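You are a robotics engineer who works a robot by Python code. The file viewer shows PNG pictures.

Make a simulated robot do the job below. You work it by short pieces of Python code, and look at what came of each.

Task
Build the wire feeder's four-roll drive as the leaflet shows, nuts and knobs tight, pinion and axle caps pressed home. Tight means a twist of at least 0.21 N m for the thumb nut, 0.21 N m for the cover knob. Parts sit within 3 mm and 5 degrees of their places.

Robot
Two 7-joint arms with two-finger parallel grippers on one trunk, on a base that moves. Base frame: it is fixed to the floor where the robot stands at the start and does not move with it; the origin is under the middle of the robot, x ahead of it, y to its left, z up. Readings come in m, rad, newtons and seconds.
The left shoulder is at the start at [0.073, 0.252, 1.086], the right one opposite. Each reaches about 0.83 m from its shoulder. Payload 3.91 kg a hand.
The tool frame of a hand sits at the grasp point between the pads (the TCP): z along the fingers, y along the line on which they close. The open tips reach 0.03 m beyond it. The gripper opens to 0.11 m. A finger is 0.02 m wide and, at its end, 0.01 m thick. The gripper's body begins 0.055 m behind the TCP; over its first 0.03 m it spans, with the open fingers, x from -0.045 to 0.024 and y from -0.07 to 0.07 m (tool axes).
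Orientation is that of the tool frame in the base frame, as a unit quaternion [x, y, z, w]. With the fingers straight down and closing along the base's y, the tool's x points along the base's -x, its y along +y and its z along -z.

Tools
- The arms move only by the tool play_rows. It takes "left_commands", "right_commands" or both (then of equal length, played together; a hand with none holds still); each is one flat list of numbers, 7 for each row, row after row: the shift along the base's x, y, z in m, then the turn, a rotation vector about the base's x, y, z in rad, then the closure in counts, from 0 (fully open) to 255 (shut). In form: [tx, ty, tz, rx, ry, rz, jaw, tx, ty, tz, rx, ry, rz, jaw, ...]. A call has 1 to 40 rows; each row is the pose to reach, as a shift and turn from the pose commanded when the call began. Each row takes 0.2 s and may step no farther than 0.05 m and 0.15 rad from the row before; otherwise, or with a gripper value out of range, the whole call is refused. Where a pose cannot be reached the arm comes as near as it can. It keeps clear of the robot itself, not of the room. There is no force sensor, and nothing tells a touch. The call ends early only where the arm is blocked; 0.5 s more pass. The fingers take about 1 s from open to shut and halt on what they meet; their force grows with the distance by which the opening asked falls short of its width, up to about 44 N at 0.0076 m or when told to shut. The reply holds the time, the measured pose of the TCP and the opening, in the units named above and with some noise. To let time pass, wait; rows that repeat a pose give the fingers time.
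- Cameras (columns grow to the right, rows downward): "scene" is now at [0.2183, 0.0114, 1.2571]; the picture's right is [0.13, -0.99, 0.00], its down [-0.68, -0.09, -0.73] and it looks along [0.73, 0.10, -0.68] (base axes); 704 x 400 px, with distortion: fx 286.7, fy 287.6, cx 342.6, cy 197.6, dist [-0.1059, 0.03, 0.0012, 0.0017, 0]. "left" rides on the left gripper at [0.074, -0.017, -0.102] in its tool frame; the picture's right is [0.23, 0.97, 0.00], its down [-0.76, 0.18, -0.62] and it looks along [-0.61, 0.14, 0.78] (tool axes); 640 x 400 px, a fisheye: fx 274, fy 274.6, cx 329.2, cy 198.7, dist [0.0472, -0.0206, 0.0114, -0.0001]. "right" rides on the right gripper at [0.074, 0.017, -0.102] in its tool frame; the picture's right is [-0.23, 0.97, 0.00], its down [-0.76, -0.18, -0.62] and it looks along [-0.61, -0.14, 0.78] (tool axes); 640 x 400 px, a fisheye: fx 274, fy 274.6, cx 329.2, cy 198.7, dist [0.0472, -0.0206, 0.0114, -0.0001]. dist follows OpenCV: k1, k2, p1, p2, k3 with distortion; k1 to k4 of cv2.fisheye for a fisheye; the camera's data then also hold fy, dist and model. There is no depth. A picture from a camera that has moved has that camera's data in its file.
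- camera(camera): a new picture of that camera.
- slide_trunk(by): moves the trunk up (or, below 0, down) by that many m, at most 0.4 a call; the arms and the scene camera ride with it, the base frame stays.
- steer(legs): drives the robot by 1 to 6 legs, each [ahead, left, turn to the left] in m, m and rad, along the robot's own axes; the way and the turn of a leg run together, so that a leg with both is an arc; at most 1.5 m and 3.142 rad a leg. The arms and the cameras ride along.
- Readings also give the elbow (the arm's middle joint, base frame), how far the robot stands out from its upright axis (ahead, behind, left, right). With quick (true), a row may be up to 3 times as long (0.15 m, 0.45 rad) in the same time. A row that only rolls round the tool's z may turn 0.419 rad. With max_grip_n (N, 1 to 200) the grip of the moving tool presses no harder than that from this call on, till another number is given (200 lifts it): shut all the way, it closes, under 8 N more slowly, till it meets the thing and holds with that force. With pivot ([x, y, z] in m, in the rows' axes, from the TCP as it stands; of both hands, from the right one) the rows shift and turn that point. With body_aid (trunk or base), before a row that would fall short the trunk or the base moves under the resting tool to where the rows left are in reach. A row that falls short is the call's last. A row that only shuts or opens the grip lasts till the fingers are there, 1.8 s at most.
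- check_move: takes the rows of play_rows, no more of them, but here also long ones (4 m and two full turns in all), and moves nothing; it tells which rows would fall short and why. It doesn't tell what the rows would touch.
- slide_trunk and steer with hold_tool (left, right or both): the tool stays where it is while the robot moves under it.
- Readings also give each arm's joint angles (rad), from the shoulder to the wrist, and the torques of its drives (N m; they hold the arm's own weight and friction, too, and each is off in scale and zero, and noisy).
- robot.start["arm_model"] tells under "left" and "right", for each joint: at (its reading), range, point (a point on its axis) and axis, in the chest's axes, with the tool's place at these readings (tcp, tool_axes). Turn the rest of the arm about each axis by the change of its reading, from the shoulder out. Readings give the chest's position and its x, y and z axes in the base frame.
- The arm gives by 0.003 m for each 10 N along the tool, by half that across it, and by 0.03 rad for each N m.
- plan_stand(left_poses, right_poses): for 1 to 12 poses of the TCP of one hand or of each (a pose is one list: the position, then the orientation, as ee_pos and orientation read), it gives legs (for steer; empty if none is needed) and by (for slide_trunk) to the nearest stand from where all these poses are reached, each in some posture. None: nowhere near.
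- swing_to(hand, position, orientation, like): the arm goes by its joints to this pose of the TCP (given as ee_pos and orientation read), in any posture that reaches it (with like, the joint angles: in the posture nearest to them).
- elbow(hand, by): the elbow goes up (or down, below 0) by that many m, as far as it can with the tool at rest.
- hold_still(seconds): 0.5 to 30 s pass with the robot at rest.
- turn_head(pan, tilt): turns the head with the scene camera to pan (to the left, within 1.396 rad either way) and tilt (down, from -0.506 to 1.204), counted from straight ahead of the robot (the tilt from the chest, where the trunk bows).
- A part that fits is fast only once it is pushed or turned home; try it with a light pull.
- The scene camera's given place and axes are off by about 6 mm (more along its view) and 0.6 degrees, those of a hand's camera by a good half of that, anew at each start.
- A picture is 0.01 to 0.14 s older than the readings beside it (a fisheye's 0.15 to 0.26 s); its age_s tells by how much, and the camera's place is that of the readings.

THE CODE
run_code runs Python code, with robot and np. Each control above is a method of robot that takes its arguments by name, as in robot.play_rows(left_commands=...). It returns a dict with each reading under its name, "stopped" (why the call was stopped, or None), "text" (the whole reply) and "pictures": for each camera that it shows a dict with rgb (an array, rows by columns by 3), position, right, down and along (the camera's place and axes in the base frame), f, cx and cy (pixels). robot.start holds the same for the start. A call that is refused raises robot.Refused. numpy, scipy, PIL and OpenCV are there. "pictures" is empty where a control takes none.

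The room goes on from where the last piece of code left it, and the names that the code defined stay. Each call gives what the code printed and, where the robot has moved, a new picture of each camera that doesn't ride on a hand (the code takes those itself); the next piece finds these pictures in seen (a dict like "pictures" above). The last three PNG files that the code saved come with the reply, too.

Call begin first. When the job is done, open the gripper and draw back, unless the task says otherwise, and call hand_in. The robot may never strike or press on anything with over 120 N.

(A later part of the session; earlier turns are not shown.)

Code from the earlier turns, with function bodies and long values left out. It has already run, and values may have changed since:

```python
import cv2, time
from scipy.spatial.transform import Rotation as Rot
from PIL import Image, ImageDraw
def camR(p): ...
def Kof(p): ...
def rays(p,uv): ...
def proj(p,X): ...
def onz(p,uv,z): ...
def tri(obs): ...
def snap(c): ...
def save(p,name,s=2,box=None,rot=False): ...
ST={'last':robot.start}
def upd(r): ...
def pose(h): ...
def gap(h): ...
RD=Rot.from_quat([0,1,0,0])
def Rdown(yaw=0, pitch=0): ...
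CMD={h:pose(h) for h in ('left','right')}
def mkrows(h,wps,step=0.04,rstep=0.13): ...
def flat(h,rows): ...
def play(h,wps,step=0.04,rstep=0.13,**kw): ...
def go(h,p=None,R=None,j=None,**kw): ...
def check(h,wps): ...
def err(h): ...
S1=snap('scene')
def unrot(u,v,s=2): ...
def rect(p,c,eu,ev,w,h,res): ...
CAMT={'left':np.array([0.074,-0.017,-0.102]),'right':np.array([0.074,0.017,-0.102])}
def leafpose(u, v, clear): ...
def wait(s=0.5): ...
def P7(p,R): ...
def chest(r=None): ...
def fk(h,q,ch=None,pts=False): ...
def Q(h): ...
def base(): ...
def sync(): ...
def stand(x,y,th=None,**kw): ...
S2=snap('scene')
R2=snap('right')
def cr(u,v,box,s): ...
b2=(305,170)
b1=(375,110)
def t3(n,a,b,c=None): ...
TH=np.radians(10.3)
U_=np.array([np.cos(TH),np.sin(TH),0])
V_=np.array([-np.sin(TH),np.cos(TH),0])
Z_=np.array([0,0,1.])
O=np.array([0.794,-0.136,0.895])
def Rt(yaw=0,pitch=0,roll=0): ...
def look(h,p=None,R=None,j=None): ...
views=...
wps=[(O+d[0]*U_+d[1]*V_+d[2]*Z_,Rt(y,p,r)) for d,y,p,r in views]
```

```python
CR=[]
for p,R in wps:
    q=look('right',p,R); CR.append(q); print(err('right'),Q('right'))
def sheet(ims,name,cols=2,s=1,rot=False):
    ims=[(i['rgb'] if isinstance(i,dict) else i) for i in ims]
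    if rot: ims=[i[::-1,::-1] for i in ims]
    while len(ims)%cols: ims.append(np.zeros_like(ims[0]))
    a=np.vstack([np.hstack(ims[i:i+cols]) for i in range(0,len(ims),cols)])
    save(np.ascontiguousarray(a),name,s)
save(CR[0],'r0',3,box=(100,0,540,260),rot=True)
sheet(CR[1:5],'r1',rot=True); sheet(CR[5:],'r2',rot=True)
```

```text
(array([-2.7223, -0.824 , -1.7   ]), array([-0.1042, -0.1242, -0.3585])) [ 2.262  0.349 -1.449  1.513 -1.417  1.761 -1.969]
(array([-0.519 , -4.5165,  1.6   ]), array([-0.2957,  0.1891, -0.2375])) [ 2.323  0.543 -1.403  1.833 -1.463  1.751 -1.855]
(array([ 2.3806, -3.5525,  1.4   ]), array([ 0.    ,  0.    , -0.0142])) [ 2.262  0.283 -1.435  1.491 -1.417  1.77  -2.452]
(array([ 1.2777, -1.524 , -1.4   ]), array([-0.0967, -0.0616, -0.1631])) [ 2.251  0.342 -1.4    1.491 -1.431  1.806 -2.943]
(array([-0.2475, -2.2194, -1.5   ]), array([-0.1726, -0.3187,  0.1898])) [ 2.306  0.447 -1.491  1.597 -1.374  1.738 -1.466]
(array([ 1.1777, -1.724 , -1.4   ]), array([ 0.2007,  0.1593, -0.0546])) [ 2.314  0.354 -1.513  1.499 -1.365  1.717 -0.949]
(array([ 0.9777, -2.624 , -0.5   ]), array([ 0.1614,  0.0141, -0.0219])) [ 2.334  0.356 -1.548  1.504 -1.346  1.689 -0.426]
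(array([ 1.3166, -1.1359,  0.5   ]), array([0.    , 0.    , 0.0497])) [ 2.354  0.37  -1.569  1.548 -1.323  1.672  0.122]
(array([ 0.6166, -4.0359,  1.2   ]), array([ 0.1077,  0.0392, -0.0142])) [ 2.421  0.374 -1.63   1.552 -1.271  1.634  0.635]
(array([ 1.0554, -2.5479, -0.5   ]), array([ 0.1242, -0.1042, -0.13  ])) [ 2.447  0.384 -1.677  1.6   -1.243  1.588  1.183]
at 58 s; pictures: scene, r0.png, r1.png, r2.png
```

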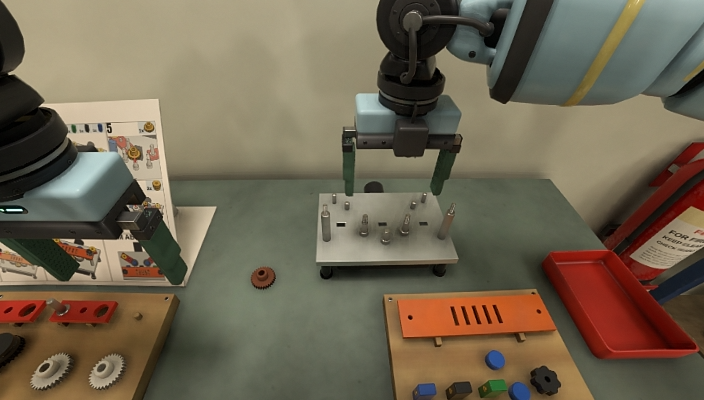

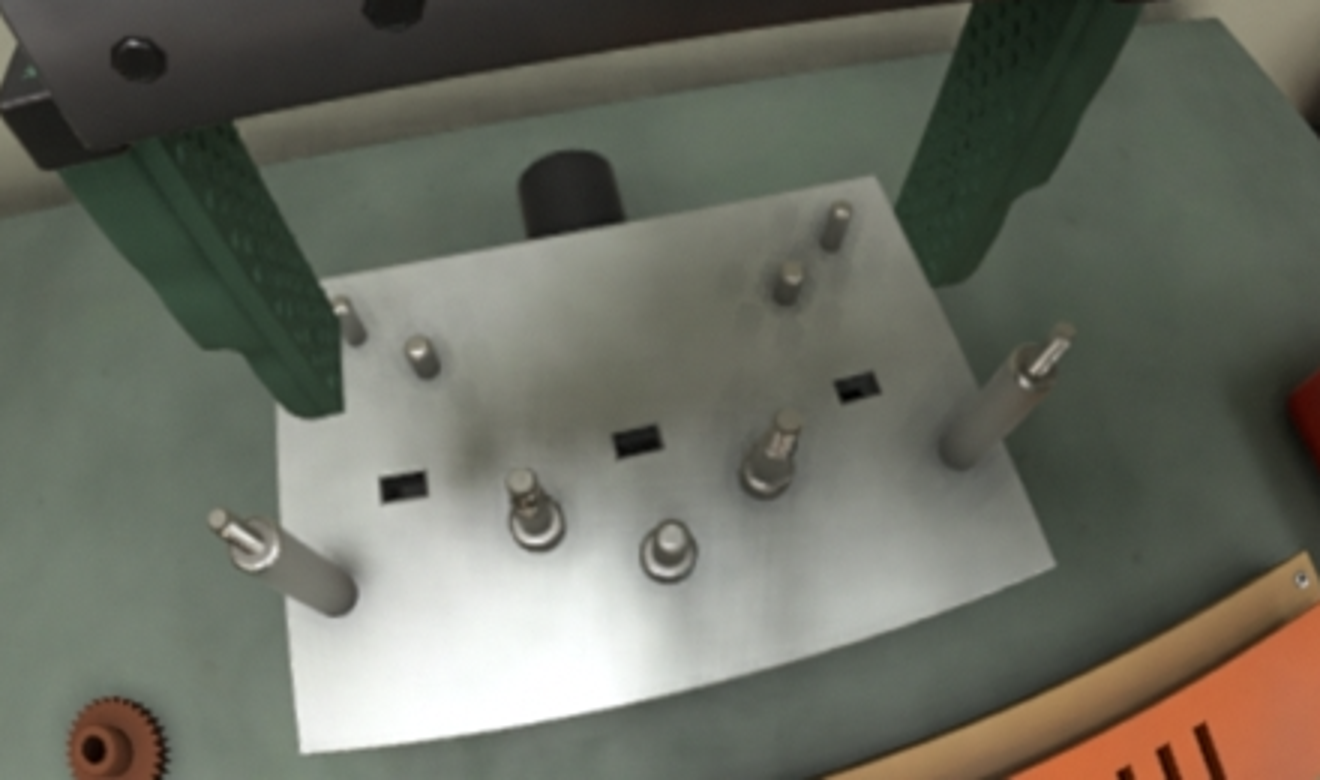

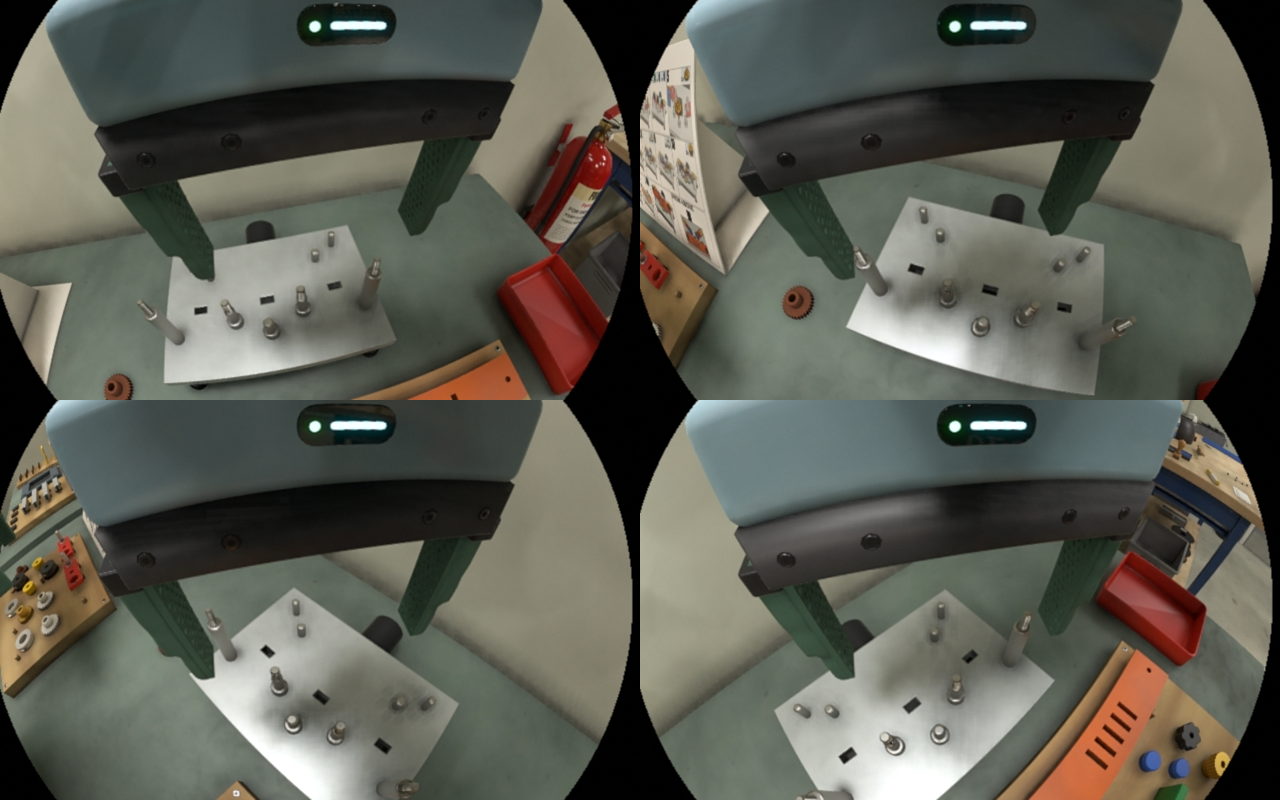

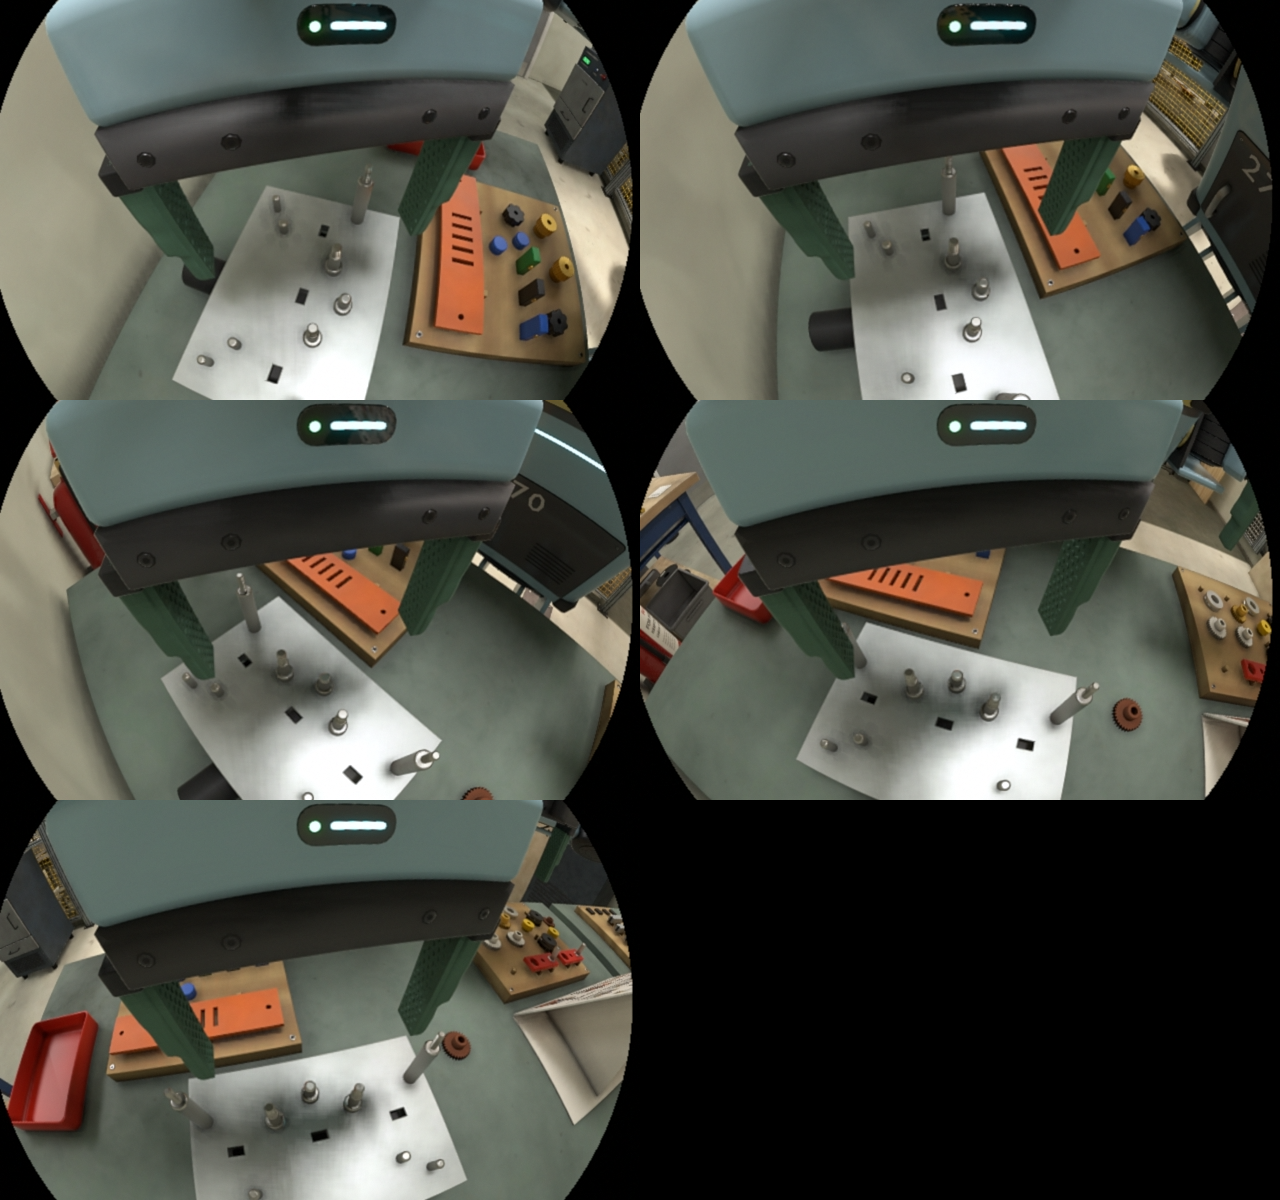

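```python
from scipy.optimize import least_squares
from scipy import ndimage as ndi
DEL={'left':np.zeros(6),'right':np.zeros(6)}
def cal(q,d=None):
    """picture with corrected camera pose"""
    if d is None: d=DEL[q['hand']]
    R=camR(q); R2=R@Rot.from_rotvec(d[3:6]).as_matrix()
    o=dict(q); o['position']=q['position']+R@d[:3]; o['right'],o['down'],o['along']=R2.T
    return o
def gray(q): return q['rgb'].astype(np.float32).mean(2)
def darkblob(q,X,rad=0.014,res=0.0002):
    im=rect(q,X,-V_,U_,2*rad,2*rad,res).astype(np.float32).mean(2)
    uv=proj(q,X)[0]
    if not(12<uv[0]<628 and 10<uv[1]<390): return None
    bg=np.percentile(im,70); lo=np.percentile(im,2)
    if bg<70 or lo>0.55*bg: return None
    lab,n=ndi.label(im<(lo+0.5*(bg-lo)))
    best=None
    for i in range(1,n+1):
        m=lab==i
        if m[0].any() or m[-1].any() or m[:,0].any() or m[:,-1].any(): continue
        if best is None or m.sum()>best.sum(): best=m
    if best is None: return None
    cy,cx=ndi.center_of_mass(best); N=im.shape[0]
    Y=X+(-V_)*((cx+0.5)*res-rad)+U_*(rad-(cy+0.5)*res)
    return proj(q,Y)[0],best.sum()*res*res*1e6
SL=[np.array([0.7805,-0.0648,0.895]),np.array([0.794,-0.1368,0.895]),np.array([0.8075,-0.2087,0.895])]
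obs=[]
for i,q in enumerate(CR):
    for k,X in enumerate(SL):
        b=darkblob(q,X,0.018)
        if b: obs.append((i,k,b[0])); print(i,k,b[0]-proj(q,X)[0],round(b[1]))
def res(x):
    cs=[cal(q,x[:6]) for q in CR]
    return np.concatenate([proj(cs[i],x[6+3*k:9+3*k])[0]-uv for i,k,uv in obs]+[x[:3]/0.003*0.1,x[3:6]/0.006*0.1])
s=least_squares(res,np.r_[np.zeros(6),np.concatenate(SL)],x_scale=0.001,loss='soft_l1',f_scale=0.5)
print(s.x[:3]*1000,np.degrees(s.x[3:6]),s.x[6:].reshape(3,3)); print(np.round(s.fun[:-6].reshape(-1,2),2).T)
```

```text
0 0 [-6.2171 -5.1049] 123
0 1 [-7.089  -5.4567] 117
0 2 [-7.6248 -5.7011] 117
1 0 [-2.6773 -4.1833] 112
1 1 [-3.5145 -5.0448] 119
1 2 [-4.5236 -5.446 ] 130
2 0 [-2.5972 -6.0209] 123
2 1 [-2.7229 -7.1071] 114
2 2 [-2.9224 -8.1256] 119
3 0 [ 1.2867 -4.6524] 114
3 1 [ 1.5575 -6.5346] 132
3 2 [ 2.0882 -7.5244] 116
4 0 [-7.5564 -3.8208] 121
4 1 [-8.5724 -3.5979] 126
4 2 [-8.9102 -3.5479] 121
5 0 [-11.792   -0.9608] 132
5 1 [-11.8305  -1.0182] 127
5 2 [-11.3776  -1.2805] 118
6 0 [-10.1232   6.3254] 122
6 1 [-10.4755   5.5237] 133
6 2 [-10.4045   3.8222] 113
7 0 [-6.1821  9.1441] 124
7 2 [-8.3363  7.7159] 115
8 0 [-0.8136  7.6045] 130
8 2 [-3.6879  8.6377] 114
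9 0 [4.4403 6.3512] 127
9 2 [2.8973 9.978 ] 119
[ 4.9051 -3.8755  3.8725] [-0.2738 -0.3263 -0.9148] [[ 0.7736 -0.0698  0.8943]
 [ 0.7864 -0.1401  0.8952]
 [ 0.7996 -0.2105  0.8947]]
[[ 0.67  0.59  0.94 -0.03 -0.12 -0.02 -0.18 -0.39 -0.09 -0.21  0.07 -0.22 -0.18 -0.23 -0.11  0.29  0.37  0.76 -0.25 -0.24  0.27  0.2   0.67  0.02 -0.11 -1.22
  -1.45]
 [-0.29 -0.61 -0.93 -0.02  0.2  -0.1  -0.2  -0.28 -0.19 -0.33  0.31 -0.11  0.24  0.01 -0.19  1.94  1.78  1.38 -0.45 -0.4   0.22 -0.24 -0.07  1.35  1.38  0.04
   0.  ]]
at 58 s; pictures: none, as the robot has not moved
```

```python
DEL['right']=s.x[:6].copy(); SL=list(s.x[6:].reshape(3,3))
def slotoff(q):
    c=cal(q); o=[]
    for X in SL:
        b=darkblob(c,X,0.016)
        if b: o.append(onz(c,b[0],X[2])-X)
    return np.array(o)[:,:2]*1000
go('right',O+(-0.02)*U_+0.14*Z_,Rt(-80)); go('right',O+(-0.02)*U_+0.14*Z_,Rt(10))
for k in range(6):
    q=look('right'); print(ST['last']['clock'],pose('right')[0],q['position'],q['along'],slotoff(q).mean(0),ST['last']['chest position'],base())
for d in [(0.002,0,0),(0,0.002,0),(-0.01,0,0),(0,-0.01,0),(0,0,0.02),(0.02,0,0),(0,0.03,0),(0,-0.05,0)]:
    q=look('right',CMD['right'][0]+d); print(d,err('right')[0],slotoff(q).mean(0),ST['last']['chest position'],base())
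```

```text
64.5 [ 0.7758 -0.1412  1.036 ] [ 0.7001 -0.1366  1.1364] [ 0.6201 -0.0354 -0.7838] [-0.3405 -0.4594] [0.293, -0.1442, 1.1104] [ 0.2438 -0.1509  0.153 ]
65.0 [ 0.7759 -0.1413  1.036 ] [ 0.7001 -0.1366  1.1364] [ 0.62   -0.0359 -0.7838] [-0.2909 -0.4301] [0.293, -0.1442, 1.1104] [ 0.2438 -0.1509  0.153 ]
65.5 [ 0.7759 -0.1413  1.036 ] [ 0.7001 -0.1366  1.1364] [ 0.62   -0.0359 -0.7838] [-0.2983 -0.4169] [0.293, -0.1442, 1.1104] [ 0.2438 -0.1509  0.153 ]
66.0 [ 0.7758 -0.1413  1.036 ] [ 0.7001 -0.1366  1.1364] [ 0.62   -0.0359 -0.7838] [-0.2781 -0.4235] [0.293, -0.1442, 1.1104] [ 0.2438 -0.1509  0.153 ]
66.6 [ 0.7758 -0.1413  1.036 ] [ 0.7001 -0.1366  1.1364] [ 0.62   -0.0359 -0.7838] [-0.2737 -0.4231] [0.293, -0.1442, 1.1104] [ 0.2438 -0.1509  0.153 ]
67.1 [ 0.7758 -0.1413  1.036 ] [ 0.7001 -0.1366  1.1364] [ 0.6201 -0.0358 -0.7838] [-0.2615 -0.4263] [0.293, -0.1442, 1.1104] [ 0.2438 -0.1509  0.153 ]
(0.002, 0, 0) [ 0.2777 -1.824  -1.3   ] [ 1.346  -0.8589] [0.293, -0.1442, 1.1104] [ 0.2438 -0.1509  0.153 ]
(0, 0.002, 0) [ 1.1777 -3.024  -0.9   ] [ 0.1768 -0.145 ] [0.293, -0.1442, 1.1104] [ 0.2438 -0.1509  0.153 ]
(-0.01, 0, 0) [ 1.0777 -2.024  -0.5   ] [0.0233 0.1581] [0.293, -0.1442, 1.1104] [ 0.2438 -0.1509  0.153 ]
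(0, -0.01, 0) [ 3.2777 -2.824  -1.9   ] [0.6357 0.1802] [0.293, -0.1443, 1.1104] [ 0.2438 -0.1509  0.153 ]
(0, 0, 0.02) [ 0.6777 -1.724  -0.3   ] [ 0.6693 -0.1567] [0.293, -0.1442, 1.1104] [ 0.2438 -0.1509  0.153 ]
(0.02, 0, 0) [ 1.7777 -1.724  -1.1   ] [ 0.3179 -0.4622] [0.2935, -0.1436, 1.1064] [ 0.2438 -0.1509  0.153 ]
(0, 0.03, 0) [-1.4223 -3.424  -2.3   ] [ 1.5982 -1.5651] [0.2932, -0.1427, 1.1066] [ 0.2438 -0.1509  0.153 ]
(0, -0.05, 0) [-0.9223 -3.924  -1.8   ] [-0.3126 -1.5117] [0.2931, -0.1426, 1.1066] [ 0.2438 -0.1509  0.153 ]
at 76 s; pictures: scene
```

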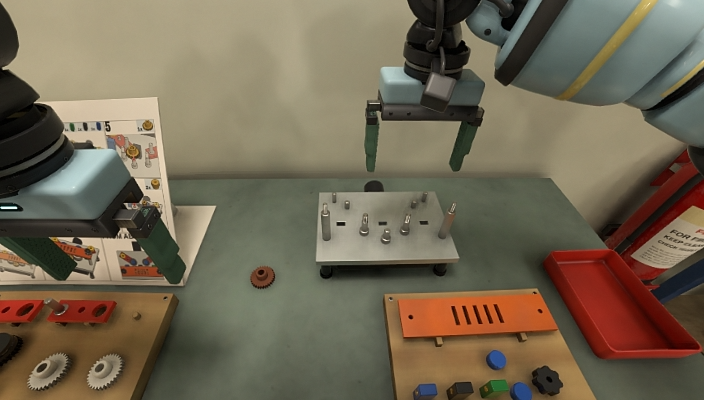

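```python
go('right',O+(-0.02)*U_+0.14*Z_,Rt(10))
T=[]
for d in [(0,0,0),(0.002,0,0),(0.002,0,0),(0.002,0,0),(-0.002,0,0),(-0.002,0,0),(0,0.002,0),(0,0.002,0),(0,-0.002,0),(0,-0.002,0),(0,0,0.002),(0,0,-0.002),(0.0005,0,0),(0.0005,0,0),(0.0005,0,0),(0.0005,0,0)]:
    q=look('right',CMD['right'][0]+d); c=CMD['right']
    camerr=(q['position']-(c[0]+c[1].apply(CAMT['right'])))*1000
    so=slotoff(q).mean(0); fke=(fk('right',Q('right'))[0]-c[0])*1000
    rv=np.degrees((Rot.from_matrix(camR(q))*Rot.from_matrix(camR(T[0] if T else q)).inv()).as_rotvec())
    print(d,'tcp',err('right')[0].round(1),'cam',camerr.round(1),'true',(camerr[:2]-so).round(1),'fk',fke.round(1),'rot',rv.round(2)); T.append(q)
```

```text
(0, 0, 0) tcp [ 0.5 -1.9 -0.3] cam [ 0.5 -1.7 -2.3] true [ 1.7 -0.7] fk [ 0.  -2.3 -1.6] rot [0. 0. 0.]
(0.002, 0, 0) tcp [-0.2 -2.9 -1.2] cam [ 1.3 -0.8 -0.5] true [ 0.6 -1.5] fk [-0.2 -2.1 -1.3] rot [ 0.04 -0.13 -0.01]
(0.002, 0, 0) tcp [ 0.1 -2.5 -1.1] cam [ 1.  -0.8 -1.1] true [ 1.5 -1.7] fk [-0.1 -2.5 -1.3] rot [0.07 0.02 0.14]
(0.002, 0, 0) tcp [-0.3 -1.4 -2.3] cam [ 1.   0.1 -1.1] true [ 0.7 -0.1] fk [-0.8 -0.5 -1.1] rot [ 0.06 -0.08  0.03]
(-0.002, 0, 0) tcp [ 1.1 -1.6 -0.9] cam [ 2.5 -1.7 -1.4] true [ 2.1 -0.8] fk [ 0.3 -0.9 -1.3] rot [ 0.17 -0.04  0.06]
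(-0.002, 0, 0) tcp [ 0.3 -1.5 -1. ] cam [ 2.8 -1.3 -1.2] true [ 1.2 -0.7] fk [ 0.3 -1.4 -1.3] rot [ 0.09 -0.18  0.1 ]
(0, 0.002, 0) tcp [ 1.9 -1.5 -0.5] cam [ 2.9 -0.3 -2.2] true [ 1.9 -0.9] fk [ 0.2 -1.1 -1.2] rot [ 0.07 -0.08  0.12]
(0, 0.002, 0) tcp [ 0.6 -2.7  1.3] cam [ 2.2 -0.5 -0.5] true [ 1.6 -0.9] fk [-0.1 -1.  -0.3] rot [0.13 0.01 0.09]
(0, -0.002, 0) tcp [ 2.8 -2.  -0.9] cam [ 2.7 -0.6 -0.5] true [ 3.1 -0.5] fk [ 1.4 -1.7 -1. ] rot [0.07 0.02 0.08]
(0, -0.002, 0) tcp [ 0.5 -1.3 -0. ] cam [ 1.5 -1.9  0.2] true [ 1.5 -0.6] fk [ 0.7 -1.6 -0.5] rot [ 0.1  -0.11  0.06]
(0, 0, 0.002) tcp [ 1.2 -2.2 -0. ] cam [ 1.8 -1.5 -1.1] true [ 1.9 -0.3] fk [ 0.4 -1.4 -0.4] rot [ 0.02 -0.12  0.04]
(0, 0, -0.002) tcp [ 1.9 -1.1  1.2] cam [ 2.  -0.9 -0.1] true [ 2.1 -1.1] fk [ 0.2 -0.9  1. ] rot [ 0.13 -0.07  0.23]
(0.0005, 0, 0) tcp [ 1.5 -1.1  1.2] cam [ 1.6 -0.9 -0. ] true [ 1.6 -1.2] fk [-0.3 -0.9  1. ] rot [ 0.14 -0.07  0.22]
(0.0005, 0, 0) tcp [ 1.6 -1.6 -0.8] cam [ 3.2 -0.4  0.1] true [ 1.6 -1.6] fk [ 0.3 -1.8 -0.4] rot [ 0.11 -0.13  0.09]
(0.0005, 0, 0) tcp [ 1.1 -1.6 -0.7] cam [ 2.7 -0.4  0.1] true [ 1.1 -1.6] fk [-0.3 -1.6 -0.4] rot [ 0.11 -0.14  0.09]
(0.0005, 0, 0) tcp [ 1.4 -2.4  2. ] cam [ 2.8 -0.7  1.5] true [ 1.8 -1.9] fk [ 0.9 -1.9  0.8] rot [ 0.19 -0.08  0.11]
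at 92 s; pictures: scene
```

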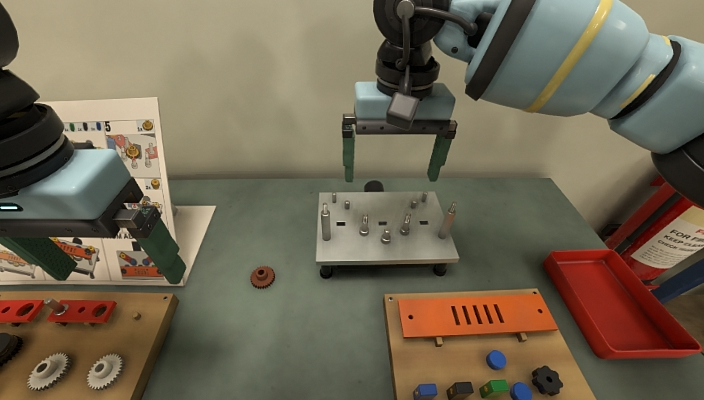

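```python
def gripmask(q):
    """True where the picture shows the room (rough: from a model of the gripper)"""
    h=q['hand']; p,R=toolpose(q); m=np.ones((400,640),np.uint8); c=cal(q); g=q['gap']/2
    def box(x0,x1,y0,y1,z0,z1):
        t=np.linspace(0,1,7); pts=np.array([[x0+(x1-x0)*a,y0+(y1-y0)*b,z0+(z1-z0)*e] for a in (0,1) for b in t for e in t])
        uv=proj(c,p+R.apply(pts)); cv2.fillConvexPoly(m,cv2.convexHull(uv.astype(np.int32)),0)
    for sg in(-1,1):
        box(-0.012,0.012,sg*(g-0.002),sg*(g+0.012),-0.06,0.032); box(-0.012,0.012,sg*(g-0.002),sg*(g+0.02),-0.06,0.012)
    for y0 in np.arange(-0.08,0.08,0.02): box(-0.045,0.024,y0,y0+0.02,-0.12,-0.05)
    m[260:]=0
    yy,xx=np.mgrid[:400,:640]; m[np.hypot(xx-c['cx'],yy-c['cy'])>298]=0
    m[:3]=0
    return cv2.erode(m,np.ones((5,5),np.uint8))
# nominal camera-in-tool rotation from the given data
def _camtool(h,qs):
    Rs=Rot.concatenate([q['pose'][1].inv()*Rot.from_matrix(camR(q)) for q in qs]).mean()
    ts=np.mean([q['pose'][1].inv().apply(q['position']-q['pose'][0]) for q in qs],0)
    return ts,Rs
CT={'right':_camtool('right',CR+T)}; print(CT['right'][0],CT['right'][1].as_matrix().T)
def toolpose(q):
    t,Rc=CT[q['hand']]; R=Rot.from_matrix(camR(q))*Rc.inv(); return q['position']-R.apply(t),R
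def edgefind(c,X,Tn,rng=3.0,pol=0,mask=None,chan=None,minmag=2.0):
    """X points, Tn 3D direction that points 'outward'. returns uv,n,ok,mag"""
    X=np.asarray(X); uv=proj(c,X); 
    out=proj(c,X+Tn[1]*1e-4)-uv; tg=proj(c,X+Tn[0]*1e-4)-uv; tg/=np.linalg.norm(tg,axis=1)[:,None]+1e-12
    n=np.c_[-tg[:,1],tg[:,0]]; n*=np.where((n*out).sum(1)<0,-1,1)[:,None]
    ss=np.arange(-rng-1,rng+1.01,0.25); img=c['rgb'].astype(np.float32)
    if chan is not None: img=(img@np.array(chan,np.float32))[...,None]
    prof=0
    for t in(-1,0,1):
        P=(uv[:,None]+ss[None,:,None]*n[:,None]+t*tg[:,None]).astype(np.float32)
        prof=prof+cv2.remap(img,P[...,0],P[...,1],cv2.INTER_CUBIC).reshape(len(X),len(ss),-1)/3
    g=ndi.gaussian_filter1d(prof,2.0,axis=1,order=1)*4
    G=np.linalg.norm(g,axis=2)/np.sqrt(g.shape[2]) if pol==0 else pol*g.mean(2)
    k=G[:,4:-4].argmax(1)+4; i=np.arange(len(X)); a,b,d=G[i,k-1],G[i,k],G[i,k+1]
    off=ss[k]+0.25*np.clip((a-d)/(2*(a-2*b+d)-1e-9),-1,1)
    e=uv+off[:,None]*n
    ok=(b>minmag)&(k>4)&(k<len(ss)-5)&(e[:,0]>3)&(e[:,0]<636)&(e[:,1]>3)&(e[:,1]<396)&(((X-c['position'])@c['along'])>0)
    if mask is not None: ok&=mask[np.clip(e[:,1].astype(int),0,399),np.clip(e[:,0].astype(int),0,639)]>0
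    return e,n,ok,b
def rectpts(cu,cv_,a,b,step,inset=0.0):
    P=[];Tg=[];No=[]
    for sg in(-1,1):
        for v in np.linspace(-b/2+inset,b/2-inset,step[1]): P.append([cu+sg*a/2,cv_+v,0]);Tg.append([0,1,0]);No.append([sg,0,0])
        for u in np.linspace(-a/2+inset,a/2-inset,step[0]): P.append([cu+u,cv_+sg*b/2,0]);Tg.append([1,0,0]);No.append([0,sg,0])
    return np.array(P),np.array(Tg,float),np.array(No,float)
def platemodel(g):
    # g: x,y,z,yaw,D,W,(u,v)*3,a,b
    parts=[rectpts(0,0,g[4],g[5],(24,36),0.004)]+[rectpts(g[6+2*k],g[7+2*k],g[12],g[13],(2,4),0.0025) for k in range(3)]
    pol=np.concatenate([np.full(len(p[0]),-1 if i==0 else 1) for i,p in enumerate(parts)])
    R=Rot.from_euler('z',g[3]).as_matrix()
    P,Tg,No=[np.vstack([p[i] for p in parts])@R.T for i in range(3)]
    return P+g[:3],Tg,No,pol
def shift(c,d):
    o=dict(c); o['position']=c['position']+d[:3]; R=Rot.from_rotvec(d[3:6]).as_matrix()@camR(c); o['right'],o['down'],o['along']=R.T; return o
def overlay(c,X,name=None,s=3,box=None,pts=None,rot=True,col=(255,0,0)):
    box=box or (60,0,580,260); im=Image.fromarray(c['rgb']).crop(box); im=im.resize((im.width*s,im.height*s),Image.BICUBIC); d=ImageDraw.Draw(im)
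    for uv,cl in ((proj(c,X) if X is not None and len(X) else [],col),(pts if pts is not None else [],(0,255,255))):
        for u,v in uv:
            x=(u+0.5-box[0])*s-0.5;y=(v+0.5-box[1])*s-0.5; d.ellipse([x-0.8,y-0.8,x+0.8,y+0.8],fill=cl)
    if rot: im=im.rotate(180)
    if name: im.save(name+'.png')
    return np.array(im)
G=np.array([0.7864,-0.1401,0.895,TH,0.152,0.222,0,0.0715,0,0,0,-0.0715,0.009,0.0135])
c=cal(CR[0]); m=gripmask(CR[0]); c2=dict(c); c2['rgb']=(c['rgb']*(0.5+0.5*m[...,None])).astype(np.uint8)
overlay(c2,platemodel(G)[0],'o')
```

```text
[ 0.0732  0.0177 -0.1016] [[-0.2269  0.9739  0.0001]
 [-0.763  -0.1777 -0.6215]
 [-0.6053 -0.1411  0.7834]]
at 92 s; pictures: o.png
```

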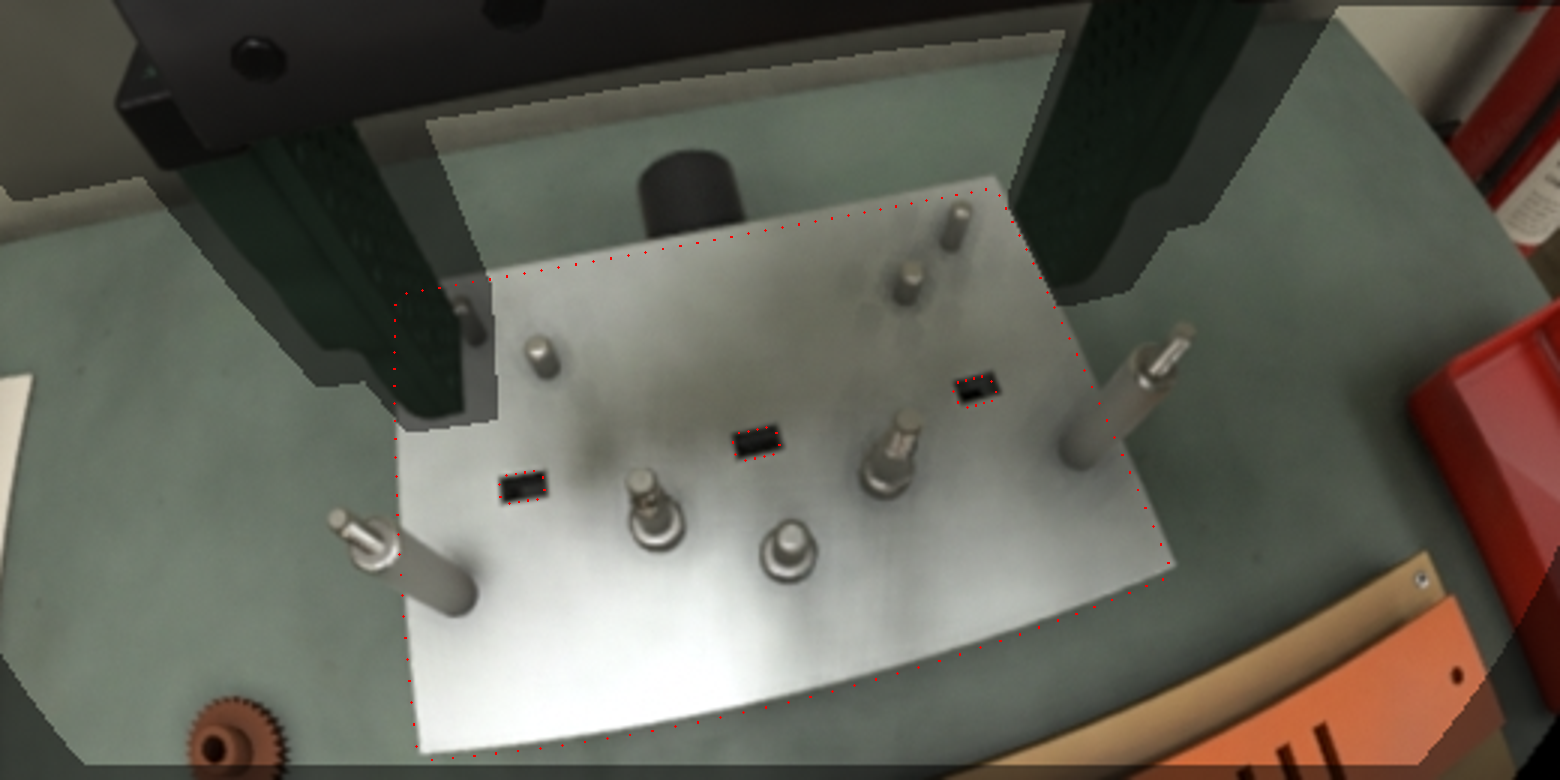

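```python
def BA(qs,G,dl,iters=(5,3,2,2),freeG=True,verbose=True):
    h=qs[0]['hand']; N=len(qs); x=np.r_[dl,G,np.zeros(6*N)]; G0=G.copy()
    masks=[gripmask(q) for q in qs]
    def cams(x): return [shift(cal(q,x[:6]),x[20+6*i:26+6*i]) for i,q in enumerate(qs)]
    for rng in iters:
        P,Tg,No,pol=platemodel(x[6:20]); E=[]
        for c,m in zip(cams(x),masks):
            e1=edgefind(c,P,(Tg,No),rng,-1,m,minmag=4); e2=edgefind(c,P,(Tg,No),rng,1,m,minmag=4)
            sel=(pol==-1); e=np.where(sel[:,None],e1[0],e2[0]); ok=np.where(sel,e1[2],e2[2])
            # drop outline points whose side face is towards the camera
            ok&=~(sel&(((c['position']-P)*No).sum(1)>-0.002))
            E.append((e[ok],e1[1][ok],ok))
        def f(x):
            P=platemodel(x[6:20])[0]; r=[]
            for c,(e,n,ok) in zip(cams(x),E):
                d=((proj(c,P[ok])-e)*n).sum(1)/0.3; r.append(np.sign(d)*np.sqrt(2*np.log1p(d*d/2)))
            pr=x[20:].reshape(-1,6)/np.array([0.0007]*3+[0.0012]*3)
            return np.concatenate(r+[pr.ravel(),x[:3]/0.004,x[3:6]/0.01,(x[6:20]-G0)/(0.01 if freeG else 1e-6)])
        s=least_squares(f,x,x_scale=0.001,max_nfev=15); x=s.x
    P=platemodel(x[6:20])[0]
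    if verbose:
        for i,(c,(e,n,ok)) in enumerate(zip(cams(x),E)):
            d=((proj(c,P[ok])-e)*n).sum(1); print(i,ok.sum(),np.median(abs(d)).round(2),(x[20+6*i:23+6*i]*1000).round(1),np.degrees(x[23+6*i:26+6*i]).round(2))
        cov=np.linalg.inv(s.jac.T@s.jac); sd=np.sqrt(np.diag(cov))
        print('del',x[:3]*1000,np.degrees(x[3:6]),'sd',sd[:3]*1000,np.degrees(sd[3:6])); print('G',x[6:20],np.degrees(x[9]),sd[6:9]*1000)
    return x[:6],x[6:20],cams(x)
G[:3]+=0.003*U_; G[[6,8,10]]=-0.003
t0=time.time(); dl,G,cs=BA(CR+T[:3],G,DEL['right']); print(time.time()-t0)
sheet([overlay(cs[i],platemodel(G)[0],s=2) for i in (0,3,5,8)],'o')
```

```text
0 94 0.08 [-0.5  0.8 -0.5] [ 0.02  0.01 -0.04]
1 98 0.08 [ 0.4 -0.4 -0.3] [-0.03  0.05 -0.02]
2 109 0.07 [-0.4 -0.1  0.5] [-0.05  0.04  0.04]
3 127 0.07 [-0.3 -0.3  0.2] [-0.02  0.02 -0.05]
4 102 0.07 [-0.4  0.  -0.4] [-0.01 -0.03 -0.08]
5 124 0.09 [ 1.  -0.9  0.3] [-0.01 -0.05  0.03]
6 109 0.1 [0.2 0.5 0.8] [-0.   -0.03  0.03]
7 112 0.1 [ 0.5  0.2 -0.3] [0.  0.  0.1]
8 113 0.06 [-0.9 -0.4 -0. ] [0.02 0.04 0.06]
9 106 0.08 [0.2 0.9 0.4] [ 0.04  0.04 -0.02]
10 98 0.08 [0.4 0.9 0.8] [ 0.05 -0.04  0.02]
11 98 0.08 [-0.4 -0.6 -1.1] [-0.01  0.05  0.02]
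12 100 0.07 [ 0.3 -0.6 -0.4] [ 0.01 -0.02 -0.08]
del [ 1.2407 -0.0229  2.1229] [ 0.157   0.2371 -0.2481] sd [0.4806 1.899  2.701 ] [0.035  0.2062 0.2532]
G [ 0.789  -0.1399  0.8973  0.1764  0.1544  0.2232 -0.0026  0.0718 -0.0025  0.0001 -0.0025 -0.0718  0.0083  0.0143] 10.109507133843683 [0.311  0.2718 3.0919]
21.247307777404785
at 92 s; pictures: none, as the robot has not moved
```

```python
DEL['right']=dl.copy(); O=G[:3].copy(); TH=G[3]; U_=np.array([np.cos(TH),np.sin(TH),0]); V_=np.array([-np.sin(TH),np.cos(TH),0])
views=[((-0.07,0,0.13),10,30,0),((-0.10,0,0.09),10,45,0),((-0.05,-0.08,0.15),10,10,30),((-0.06,-0.13,0.14),55,35,0),((-0.03,0.04,0.15),10,10,-20),((-0.03,0,0.15),10,-15,0),((-0.03,0.03,0.14),-80,20,0),((-0.03,-0.06,0.14),-80,-25,0)]
wps=[(O+d[0]*U_+d[1]*V_+d[2]*Z_,Rt(y,p,r)) for d,y,p,r in views]
for w in wps: print(check('right',[w]))
print(check('right',wps))
```

```text
every row is in reach
every row is in reach
every row is in reach
every row is in reach
every row is in reach
every row is in reach
every row is in reach
every row is in reach
every row is in reach
at 92 s; pictures: scene
```

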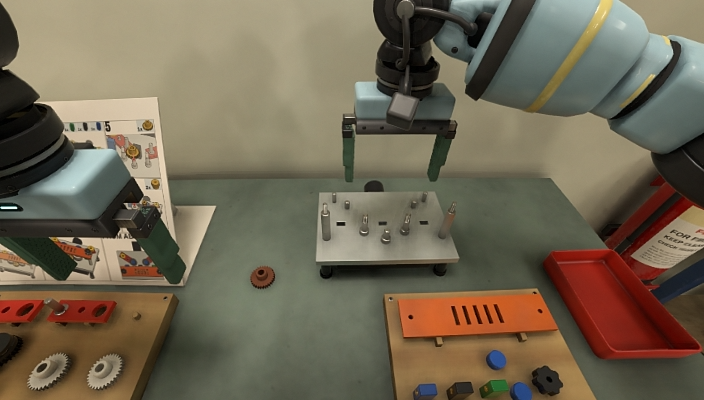

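```python
wps[2]=(wps[2][0]+0.012*Z_,wps[2][1])
CR2=[look('right',p,R) for p,R in wps]
go('right',O-0.08*U_-0.1*V_+0.16*Z_,Rt(10))
dl,G,cs=BA(CR+T[:2]+CR2,G,DEL['right'],iters=(4,2.5,2))
sheet([overlay(cs[i],platemodel(G)[0],s=2) for i in (12,14,15,18)],'o')
save(CR2[1],'r',4,box=(150,0,500,200),rot=True)
```

```text
0 92 0.08 [-0.4  0.8 -0.5] [ 0.03  0.01 -0.05]
1 98 0.09 [ 0.6 -0.4 -0.3] [-0.04  0.04 -0.03]
2 108 0.08 [-0.1 -0.   0.4] [-0.05  0.03  0.03]
3 126 0.06 [-0.3 -0.3  0.2] [-0.04  0.   -0.06]
4 101 0.08 [-0.3 -0.  -0.4] [ 0.   -0.03 -0.1 ]
5 121 0.09 [ 1.3 -1.1  0.3] [ 0.01 -0.06  0.01]
6 109 0.11 [0.4 0.3 0.9] [ 0.01 -0.05  0.01]
7 110 0.1 [ 0.7  0.1 -0.3] [ 0.01 -0.02  0.08]
8 113 0.06 [-0.7 -0.5 -0. ] [0.02 0.01 0.06]
9 104 0.08 [0.3 0.8 0.4] [ 0.04  0.03 -0.04]
10 95 0.08 [0.6 0.9 0.8] [ 0.05 -0.05  0.  ]
11 95 0.08 [-0.2 -0.6 -1.1] [-0.02  0.04 -0.  ]
12 102 0.09 [-0.1 -0.4 -0.6] [-0.05  0.01  0.03]
13 90 0.13 [ 0.1  0.8 -0. ] [ 0.05 -0.08  0.  ]
14 94 0.09 [-0.8 -0.5 -0. ] [-0.01  0.04  0.04]
15 60 0.08 [ 0.2  0.3 -0.7] [-0.    0.02 -0.01]
16 101 0.11 [-0.1  0.3 -0. ] [-0.02  0.    0.01]
17 92 0.07 [ 0.4 -0.4  0.3] [ 0.02 -0.    0.03]
18 93 0.08 [-1.1 -0.4  0.1] [-0.09  0.02  0.03]
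19 109 0.08 [-0.5  0.3  0.7] [ 0.02  0.04 -0.  ]
del [ 1.4818  1.3842 -0.076 ] [0.1135 0.041  0.0329] sd [0.2708 0.6333 1.3429] [0.0279 0.0644 0.0606]
G [ 0.7892 -0.1401  0.8997  0.17    0.1546  0.2234 -0.0027  0.0719 -0.0026  0.0001 -0.0025 -0.0718  0.0083  0.0143] 9.74132821828469 [0.2318 0.2177 0.5951]
at 114 s; pictures: scene, r.png
```

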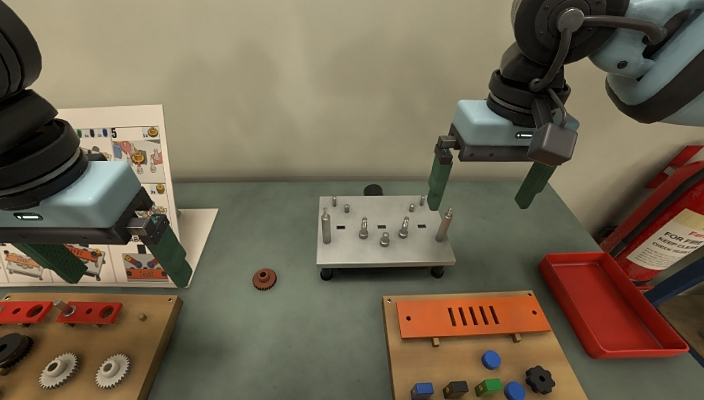

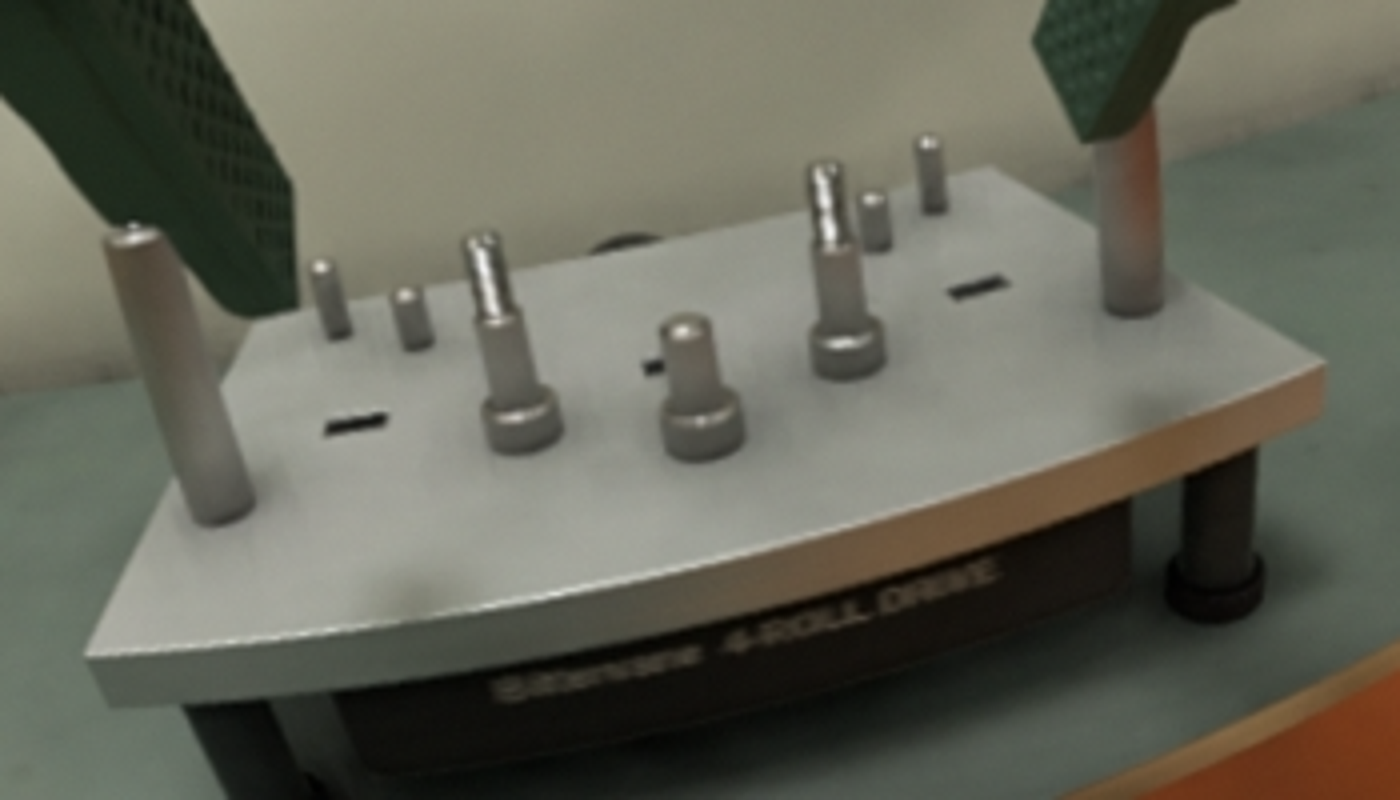

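```python
DEL['right']=dl.copy(); O=G[:3].copy(); TH=G[3]; U_=np.array([np.cos(TH),np.sin(TH),0]); V_=np.array([-np.sin(TH),np.cos(TH),0])
PC=list(cs); PQ=CR+T[:2]+CR2; PM=[gripmask(q) for q in PQ]
def W(u,v,z=0): return O+(u*U_+v*V_+z*Z_)/1000
def toP(X): X=np.array(X)-O; return np.stack([X@U_,X@V_,X@Z_],-1)*1000
c=PC[0]; b=(100,0)
def unrotbox(u,v,box,s): return (box[2]-0.5-(u+0.5)/s, box[3]-0.5-(v+0.5)/s)
bA=(100,0,540,260); bB=(150,0,500,200)
for n,a,b in [('postL',(217,518),None),('drvL',(521,481),(481,238)),('drvR',(788,421),(825,166)),('pin',(672,535),(685,325)),('pivL',(418,348),(406,293)),('pivR',(793,270),(873,196)),('rearL',(341,305),(322,266)),('rearR',(841,211),(929,141))]:
    if b: X,e=tri([(PC[0],unrotbox(*a,bA,3)),(PC[13],unrotbox(*b,bB,4))]); print(n,toP(X),e)
def grid(img,w,h,res,step=10,x0=0,y0=0):
    im=Image.fromarray(img); d=ImageDraw.Draw(im)
    for x in np.arange(np.ceil((x0-w/2)/step)*step,x0+w/2,step):
        px=(x-x0+w/2)/res; d.line([px,0,px,6],fill=(255,255,0)); d.text((px+2,6),f'{x:g}',fill=(255,255,0))
    for y in np.arange(np.ceil((y0-h/2)/step)*step,y0+h/2,step):
        py=(y0+h/2-y)/res; d.line([0,py,6,py],fill=(255,255,0)); d.text((8,py-5),f'{y:g}',fill=(255,255,0))
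    return np.array(im)
def ortho(cs,z,u0=0,v0=0,w=240,h=170,res=0.16,masks=None):
    acc=[];
    for i,c in enumerate(cs):
        im=rect(c,W(u0,v0,z),-V_,U_,w/1000,h/1000,res/1000).astype(np.float32)
        if masks is not None:
            mm=rect(dict(c,rgb=masks[i]*255),W(u0,v0,z),-V_,U_,w/1000,h/1000,res/1000); im[mm<128]=np.nan
        acc.append(im)
    a=np.nan_to_num(np.nanmean(acc,0)); return grid(a.clip(0,255).astype(np.uint8),w,h,res,10,-v0,u0)
Image.fromarray(ortho(PC,0,masks=PM)).save('o.png')
```

```text
drvL [-22.2416  33.829   43.219 ] [array([-0.1,  0. ]), array([ 0.1, -0. ])]
drvR [-22.3571 -34.1113  43.4694] [array([-0.3,  0. ]), array([ 0.2, -0.1])]
pin [-38.9645  -0.2296  24.6084] [array([ 0.1, -0. ]), array([-0.1,  0. ])]
pivL [35.4769 60.061  14.3345] [array([-0.1,  0. ]), array([ 0.1, -0. ])]
pivR [ 36.7268 -60.9161  13.9725] [array([ 0.1, -0. ]), array([-0.1,  0. ])]
rearL [52.4318 82.8337 19.6304] [array([ 0.2, -0. ]), array([-0.2,  0. ])]
rearR [ 50.9612 -82.7114  20.5486] [array([-0.3,  0.1]), array([ 0.3, -0.1])]
at 114 s; pictures: o.png
```

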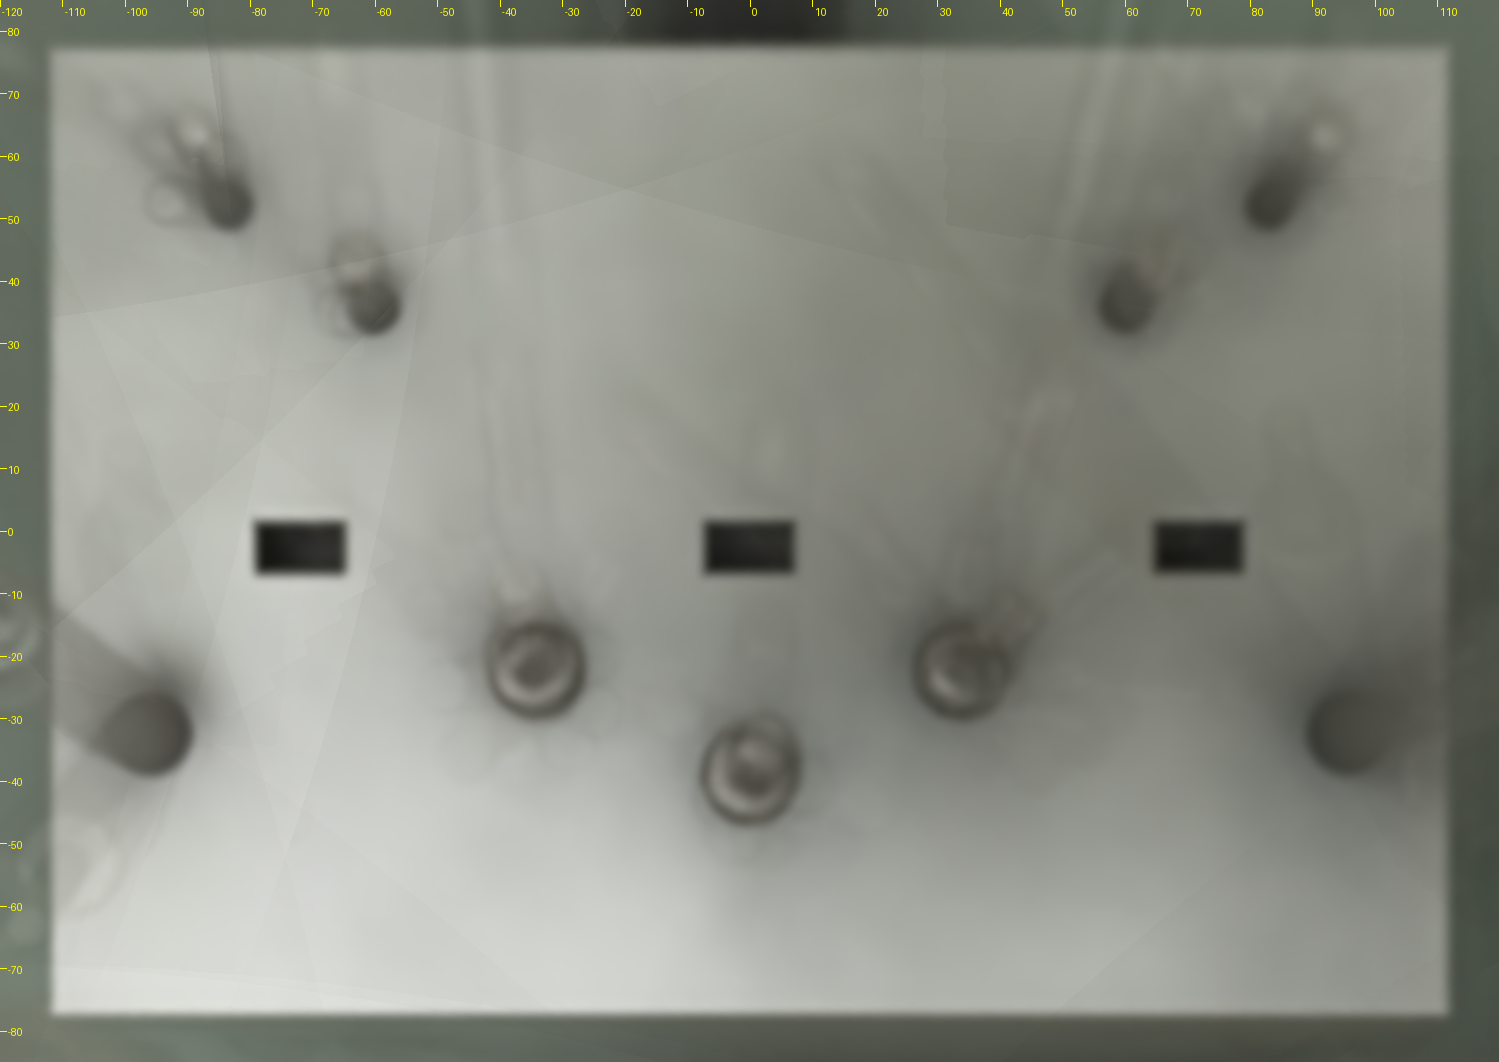

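```python
def sil(c,C,r,zs):
    """silhouette points of a vertical cylinder"""
    d=c['position'][:2]-C[:2]; L=np.linalg.norm(d); a=np.arctan2(d[1],d[0]); b=np.arccos(min(r/L,1))
    P=[];No=[]
    for sg in(-1,1):
        n=np.array([np.cos(a+sg*b),np.sin(a+sg*b),0])
        for z in zs: P.append([C[0]+r*n[0],C[1]+r*n[1],z]);No.append(n)
    P=np.array(P); return P,np.tile([0,0,1.],(len(P),1)),np.array(No)
def rob(d,s=0.3): d=d/s; return np.sign(d)*np.sqrt(2*np.log1p(d*d/2))
def fitcyl(cs,ms,C,r,zs,pol=0,its=(2,1.5)):
    x=np.array([C[0],C[1],r])
    for rng in its:
        E=[]
        for c,m in zip(cs,ms):
            if np.linalg.norm(c['position'][:2]-x[:2])<0.04: continue
            P,Tg,No=sil(c,x,x[2],zs); e,n,ok,_=edgefind(c,P,(Tg,No),rng,pol,m,minmag=4)
            k=len(zs); ok=np.tile(ok[:k]&ok[k:],2); E.append((c,e,n,ok))
        f=lambda x: np.concatenate([rob(((proj(c,sil(c,x,x[2],zs)[0])-e)*n).sum(1)[ok]) for c,e,n,ok in E])
        s=least_squares(f,x,x_scale=0.001); x=s.x
    return x,len(s.fun),np.median(abs(s.fun))*0.3
for n,u,v,r,z0,z1 in [('postL',-32.5,96,6.5,8,55),('postR',-32.5,-96,6.5,8,55),('studL',-32.5,96,3,66,76),('studR',-32.5,-96,3,66,76),('drvL',-22.5,34,5,16,25),('drvR',-22.5,-34,5,16,25),('thrL',-22.5,34,4,32,42),('thrR',-22.5,-34,4,32,42),('colL',-22.5,34,8,1,6),('colR',-22.5,-34,8,1,6),('colP',-39,0,8,1,6),('pin',-39,0,5,15,23),('pivL',36,60.3,4,2,11),('pivR',36,-60.3,4,2,11),('rearL',52.2,83,3.5,2,17),('rearR',52.2,-83,3.5,2,17)]:
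    x,k,e=fitcyl(PC,PM,W(u,v),r/1000,O[2]+np.linspace(z0,z1,6)/1000); print(n,toP([x[0],x[1],O[2]])[:2].round(2),round(x[2]*2000,2),k,round(e,2))
def side(c,X,w=40,h=90,res=0.1,zc=None):
    d=c['position']-X; d[2]=0; d/=np.linalg.norm(d); e=np.cross(Z_,d)
    zc=h/2-8 if zc is None else zc
    return grid(rect(c,X+Z_*zc/1000,e,Z_,w/1000,h/1000,res/1000),w,h,res,5,0,zc)
Image.fromarray(np.hstack([side(PC[13],W(-22.5,34),26),side(PC[13],W(-39,0),26),side(PC[13],W(36,60.3),20),side(PC[13],W(52.2,83),20),side(PC[12],W(-32.5,96),26),side(PC[12],W(-32.5,-96),26)])).save('o.png')
```

```text
postL [-32.48  95.8 ] 13.7 98 0.14
postR [-32.38 -95.58] 13.73 132 0.22
studL [-32.44  95.67] 5.56 68 0.21
studR [-32.15 -95.72] 5.79 76 0.21
drvL [-22.31  34.01] 9.57 136 0.17
drvR [-22.47 -33.73] 9.72 106 0.22
thrL [-22.44  34.03] 8.19 166 0.24
thrR [-22.38 -33.72] 7.82 158 0.23
colL [-21.75  33.53] 14.59 158 0.17
colR [-22.53 -33.75] 15.98 142 0.19
colP [-39.46   0.1 ] 16.14 174 0.16
pin [-39.4    0.08] 9.72 92 0.22
pivL [35.74 60.21] 8.82 172 0.1
pivR [ 35.87 -60.07] 8.8 142 0.14
rearL [51.73 83.11] 7.79 88 0.12
rearR [ 51.88 -82.99] 7.77 160 0.12
at 114 s; pictures: o.png
```

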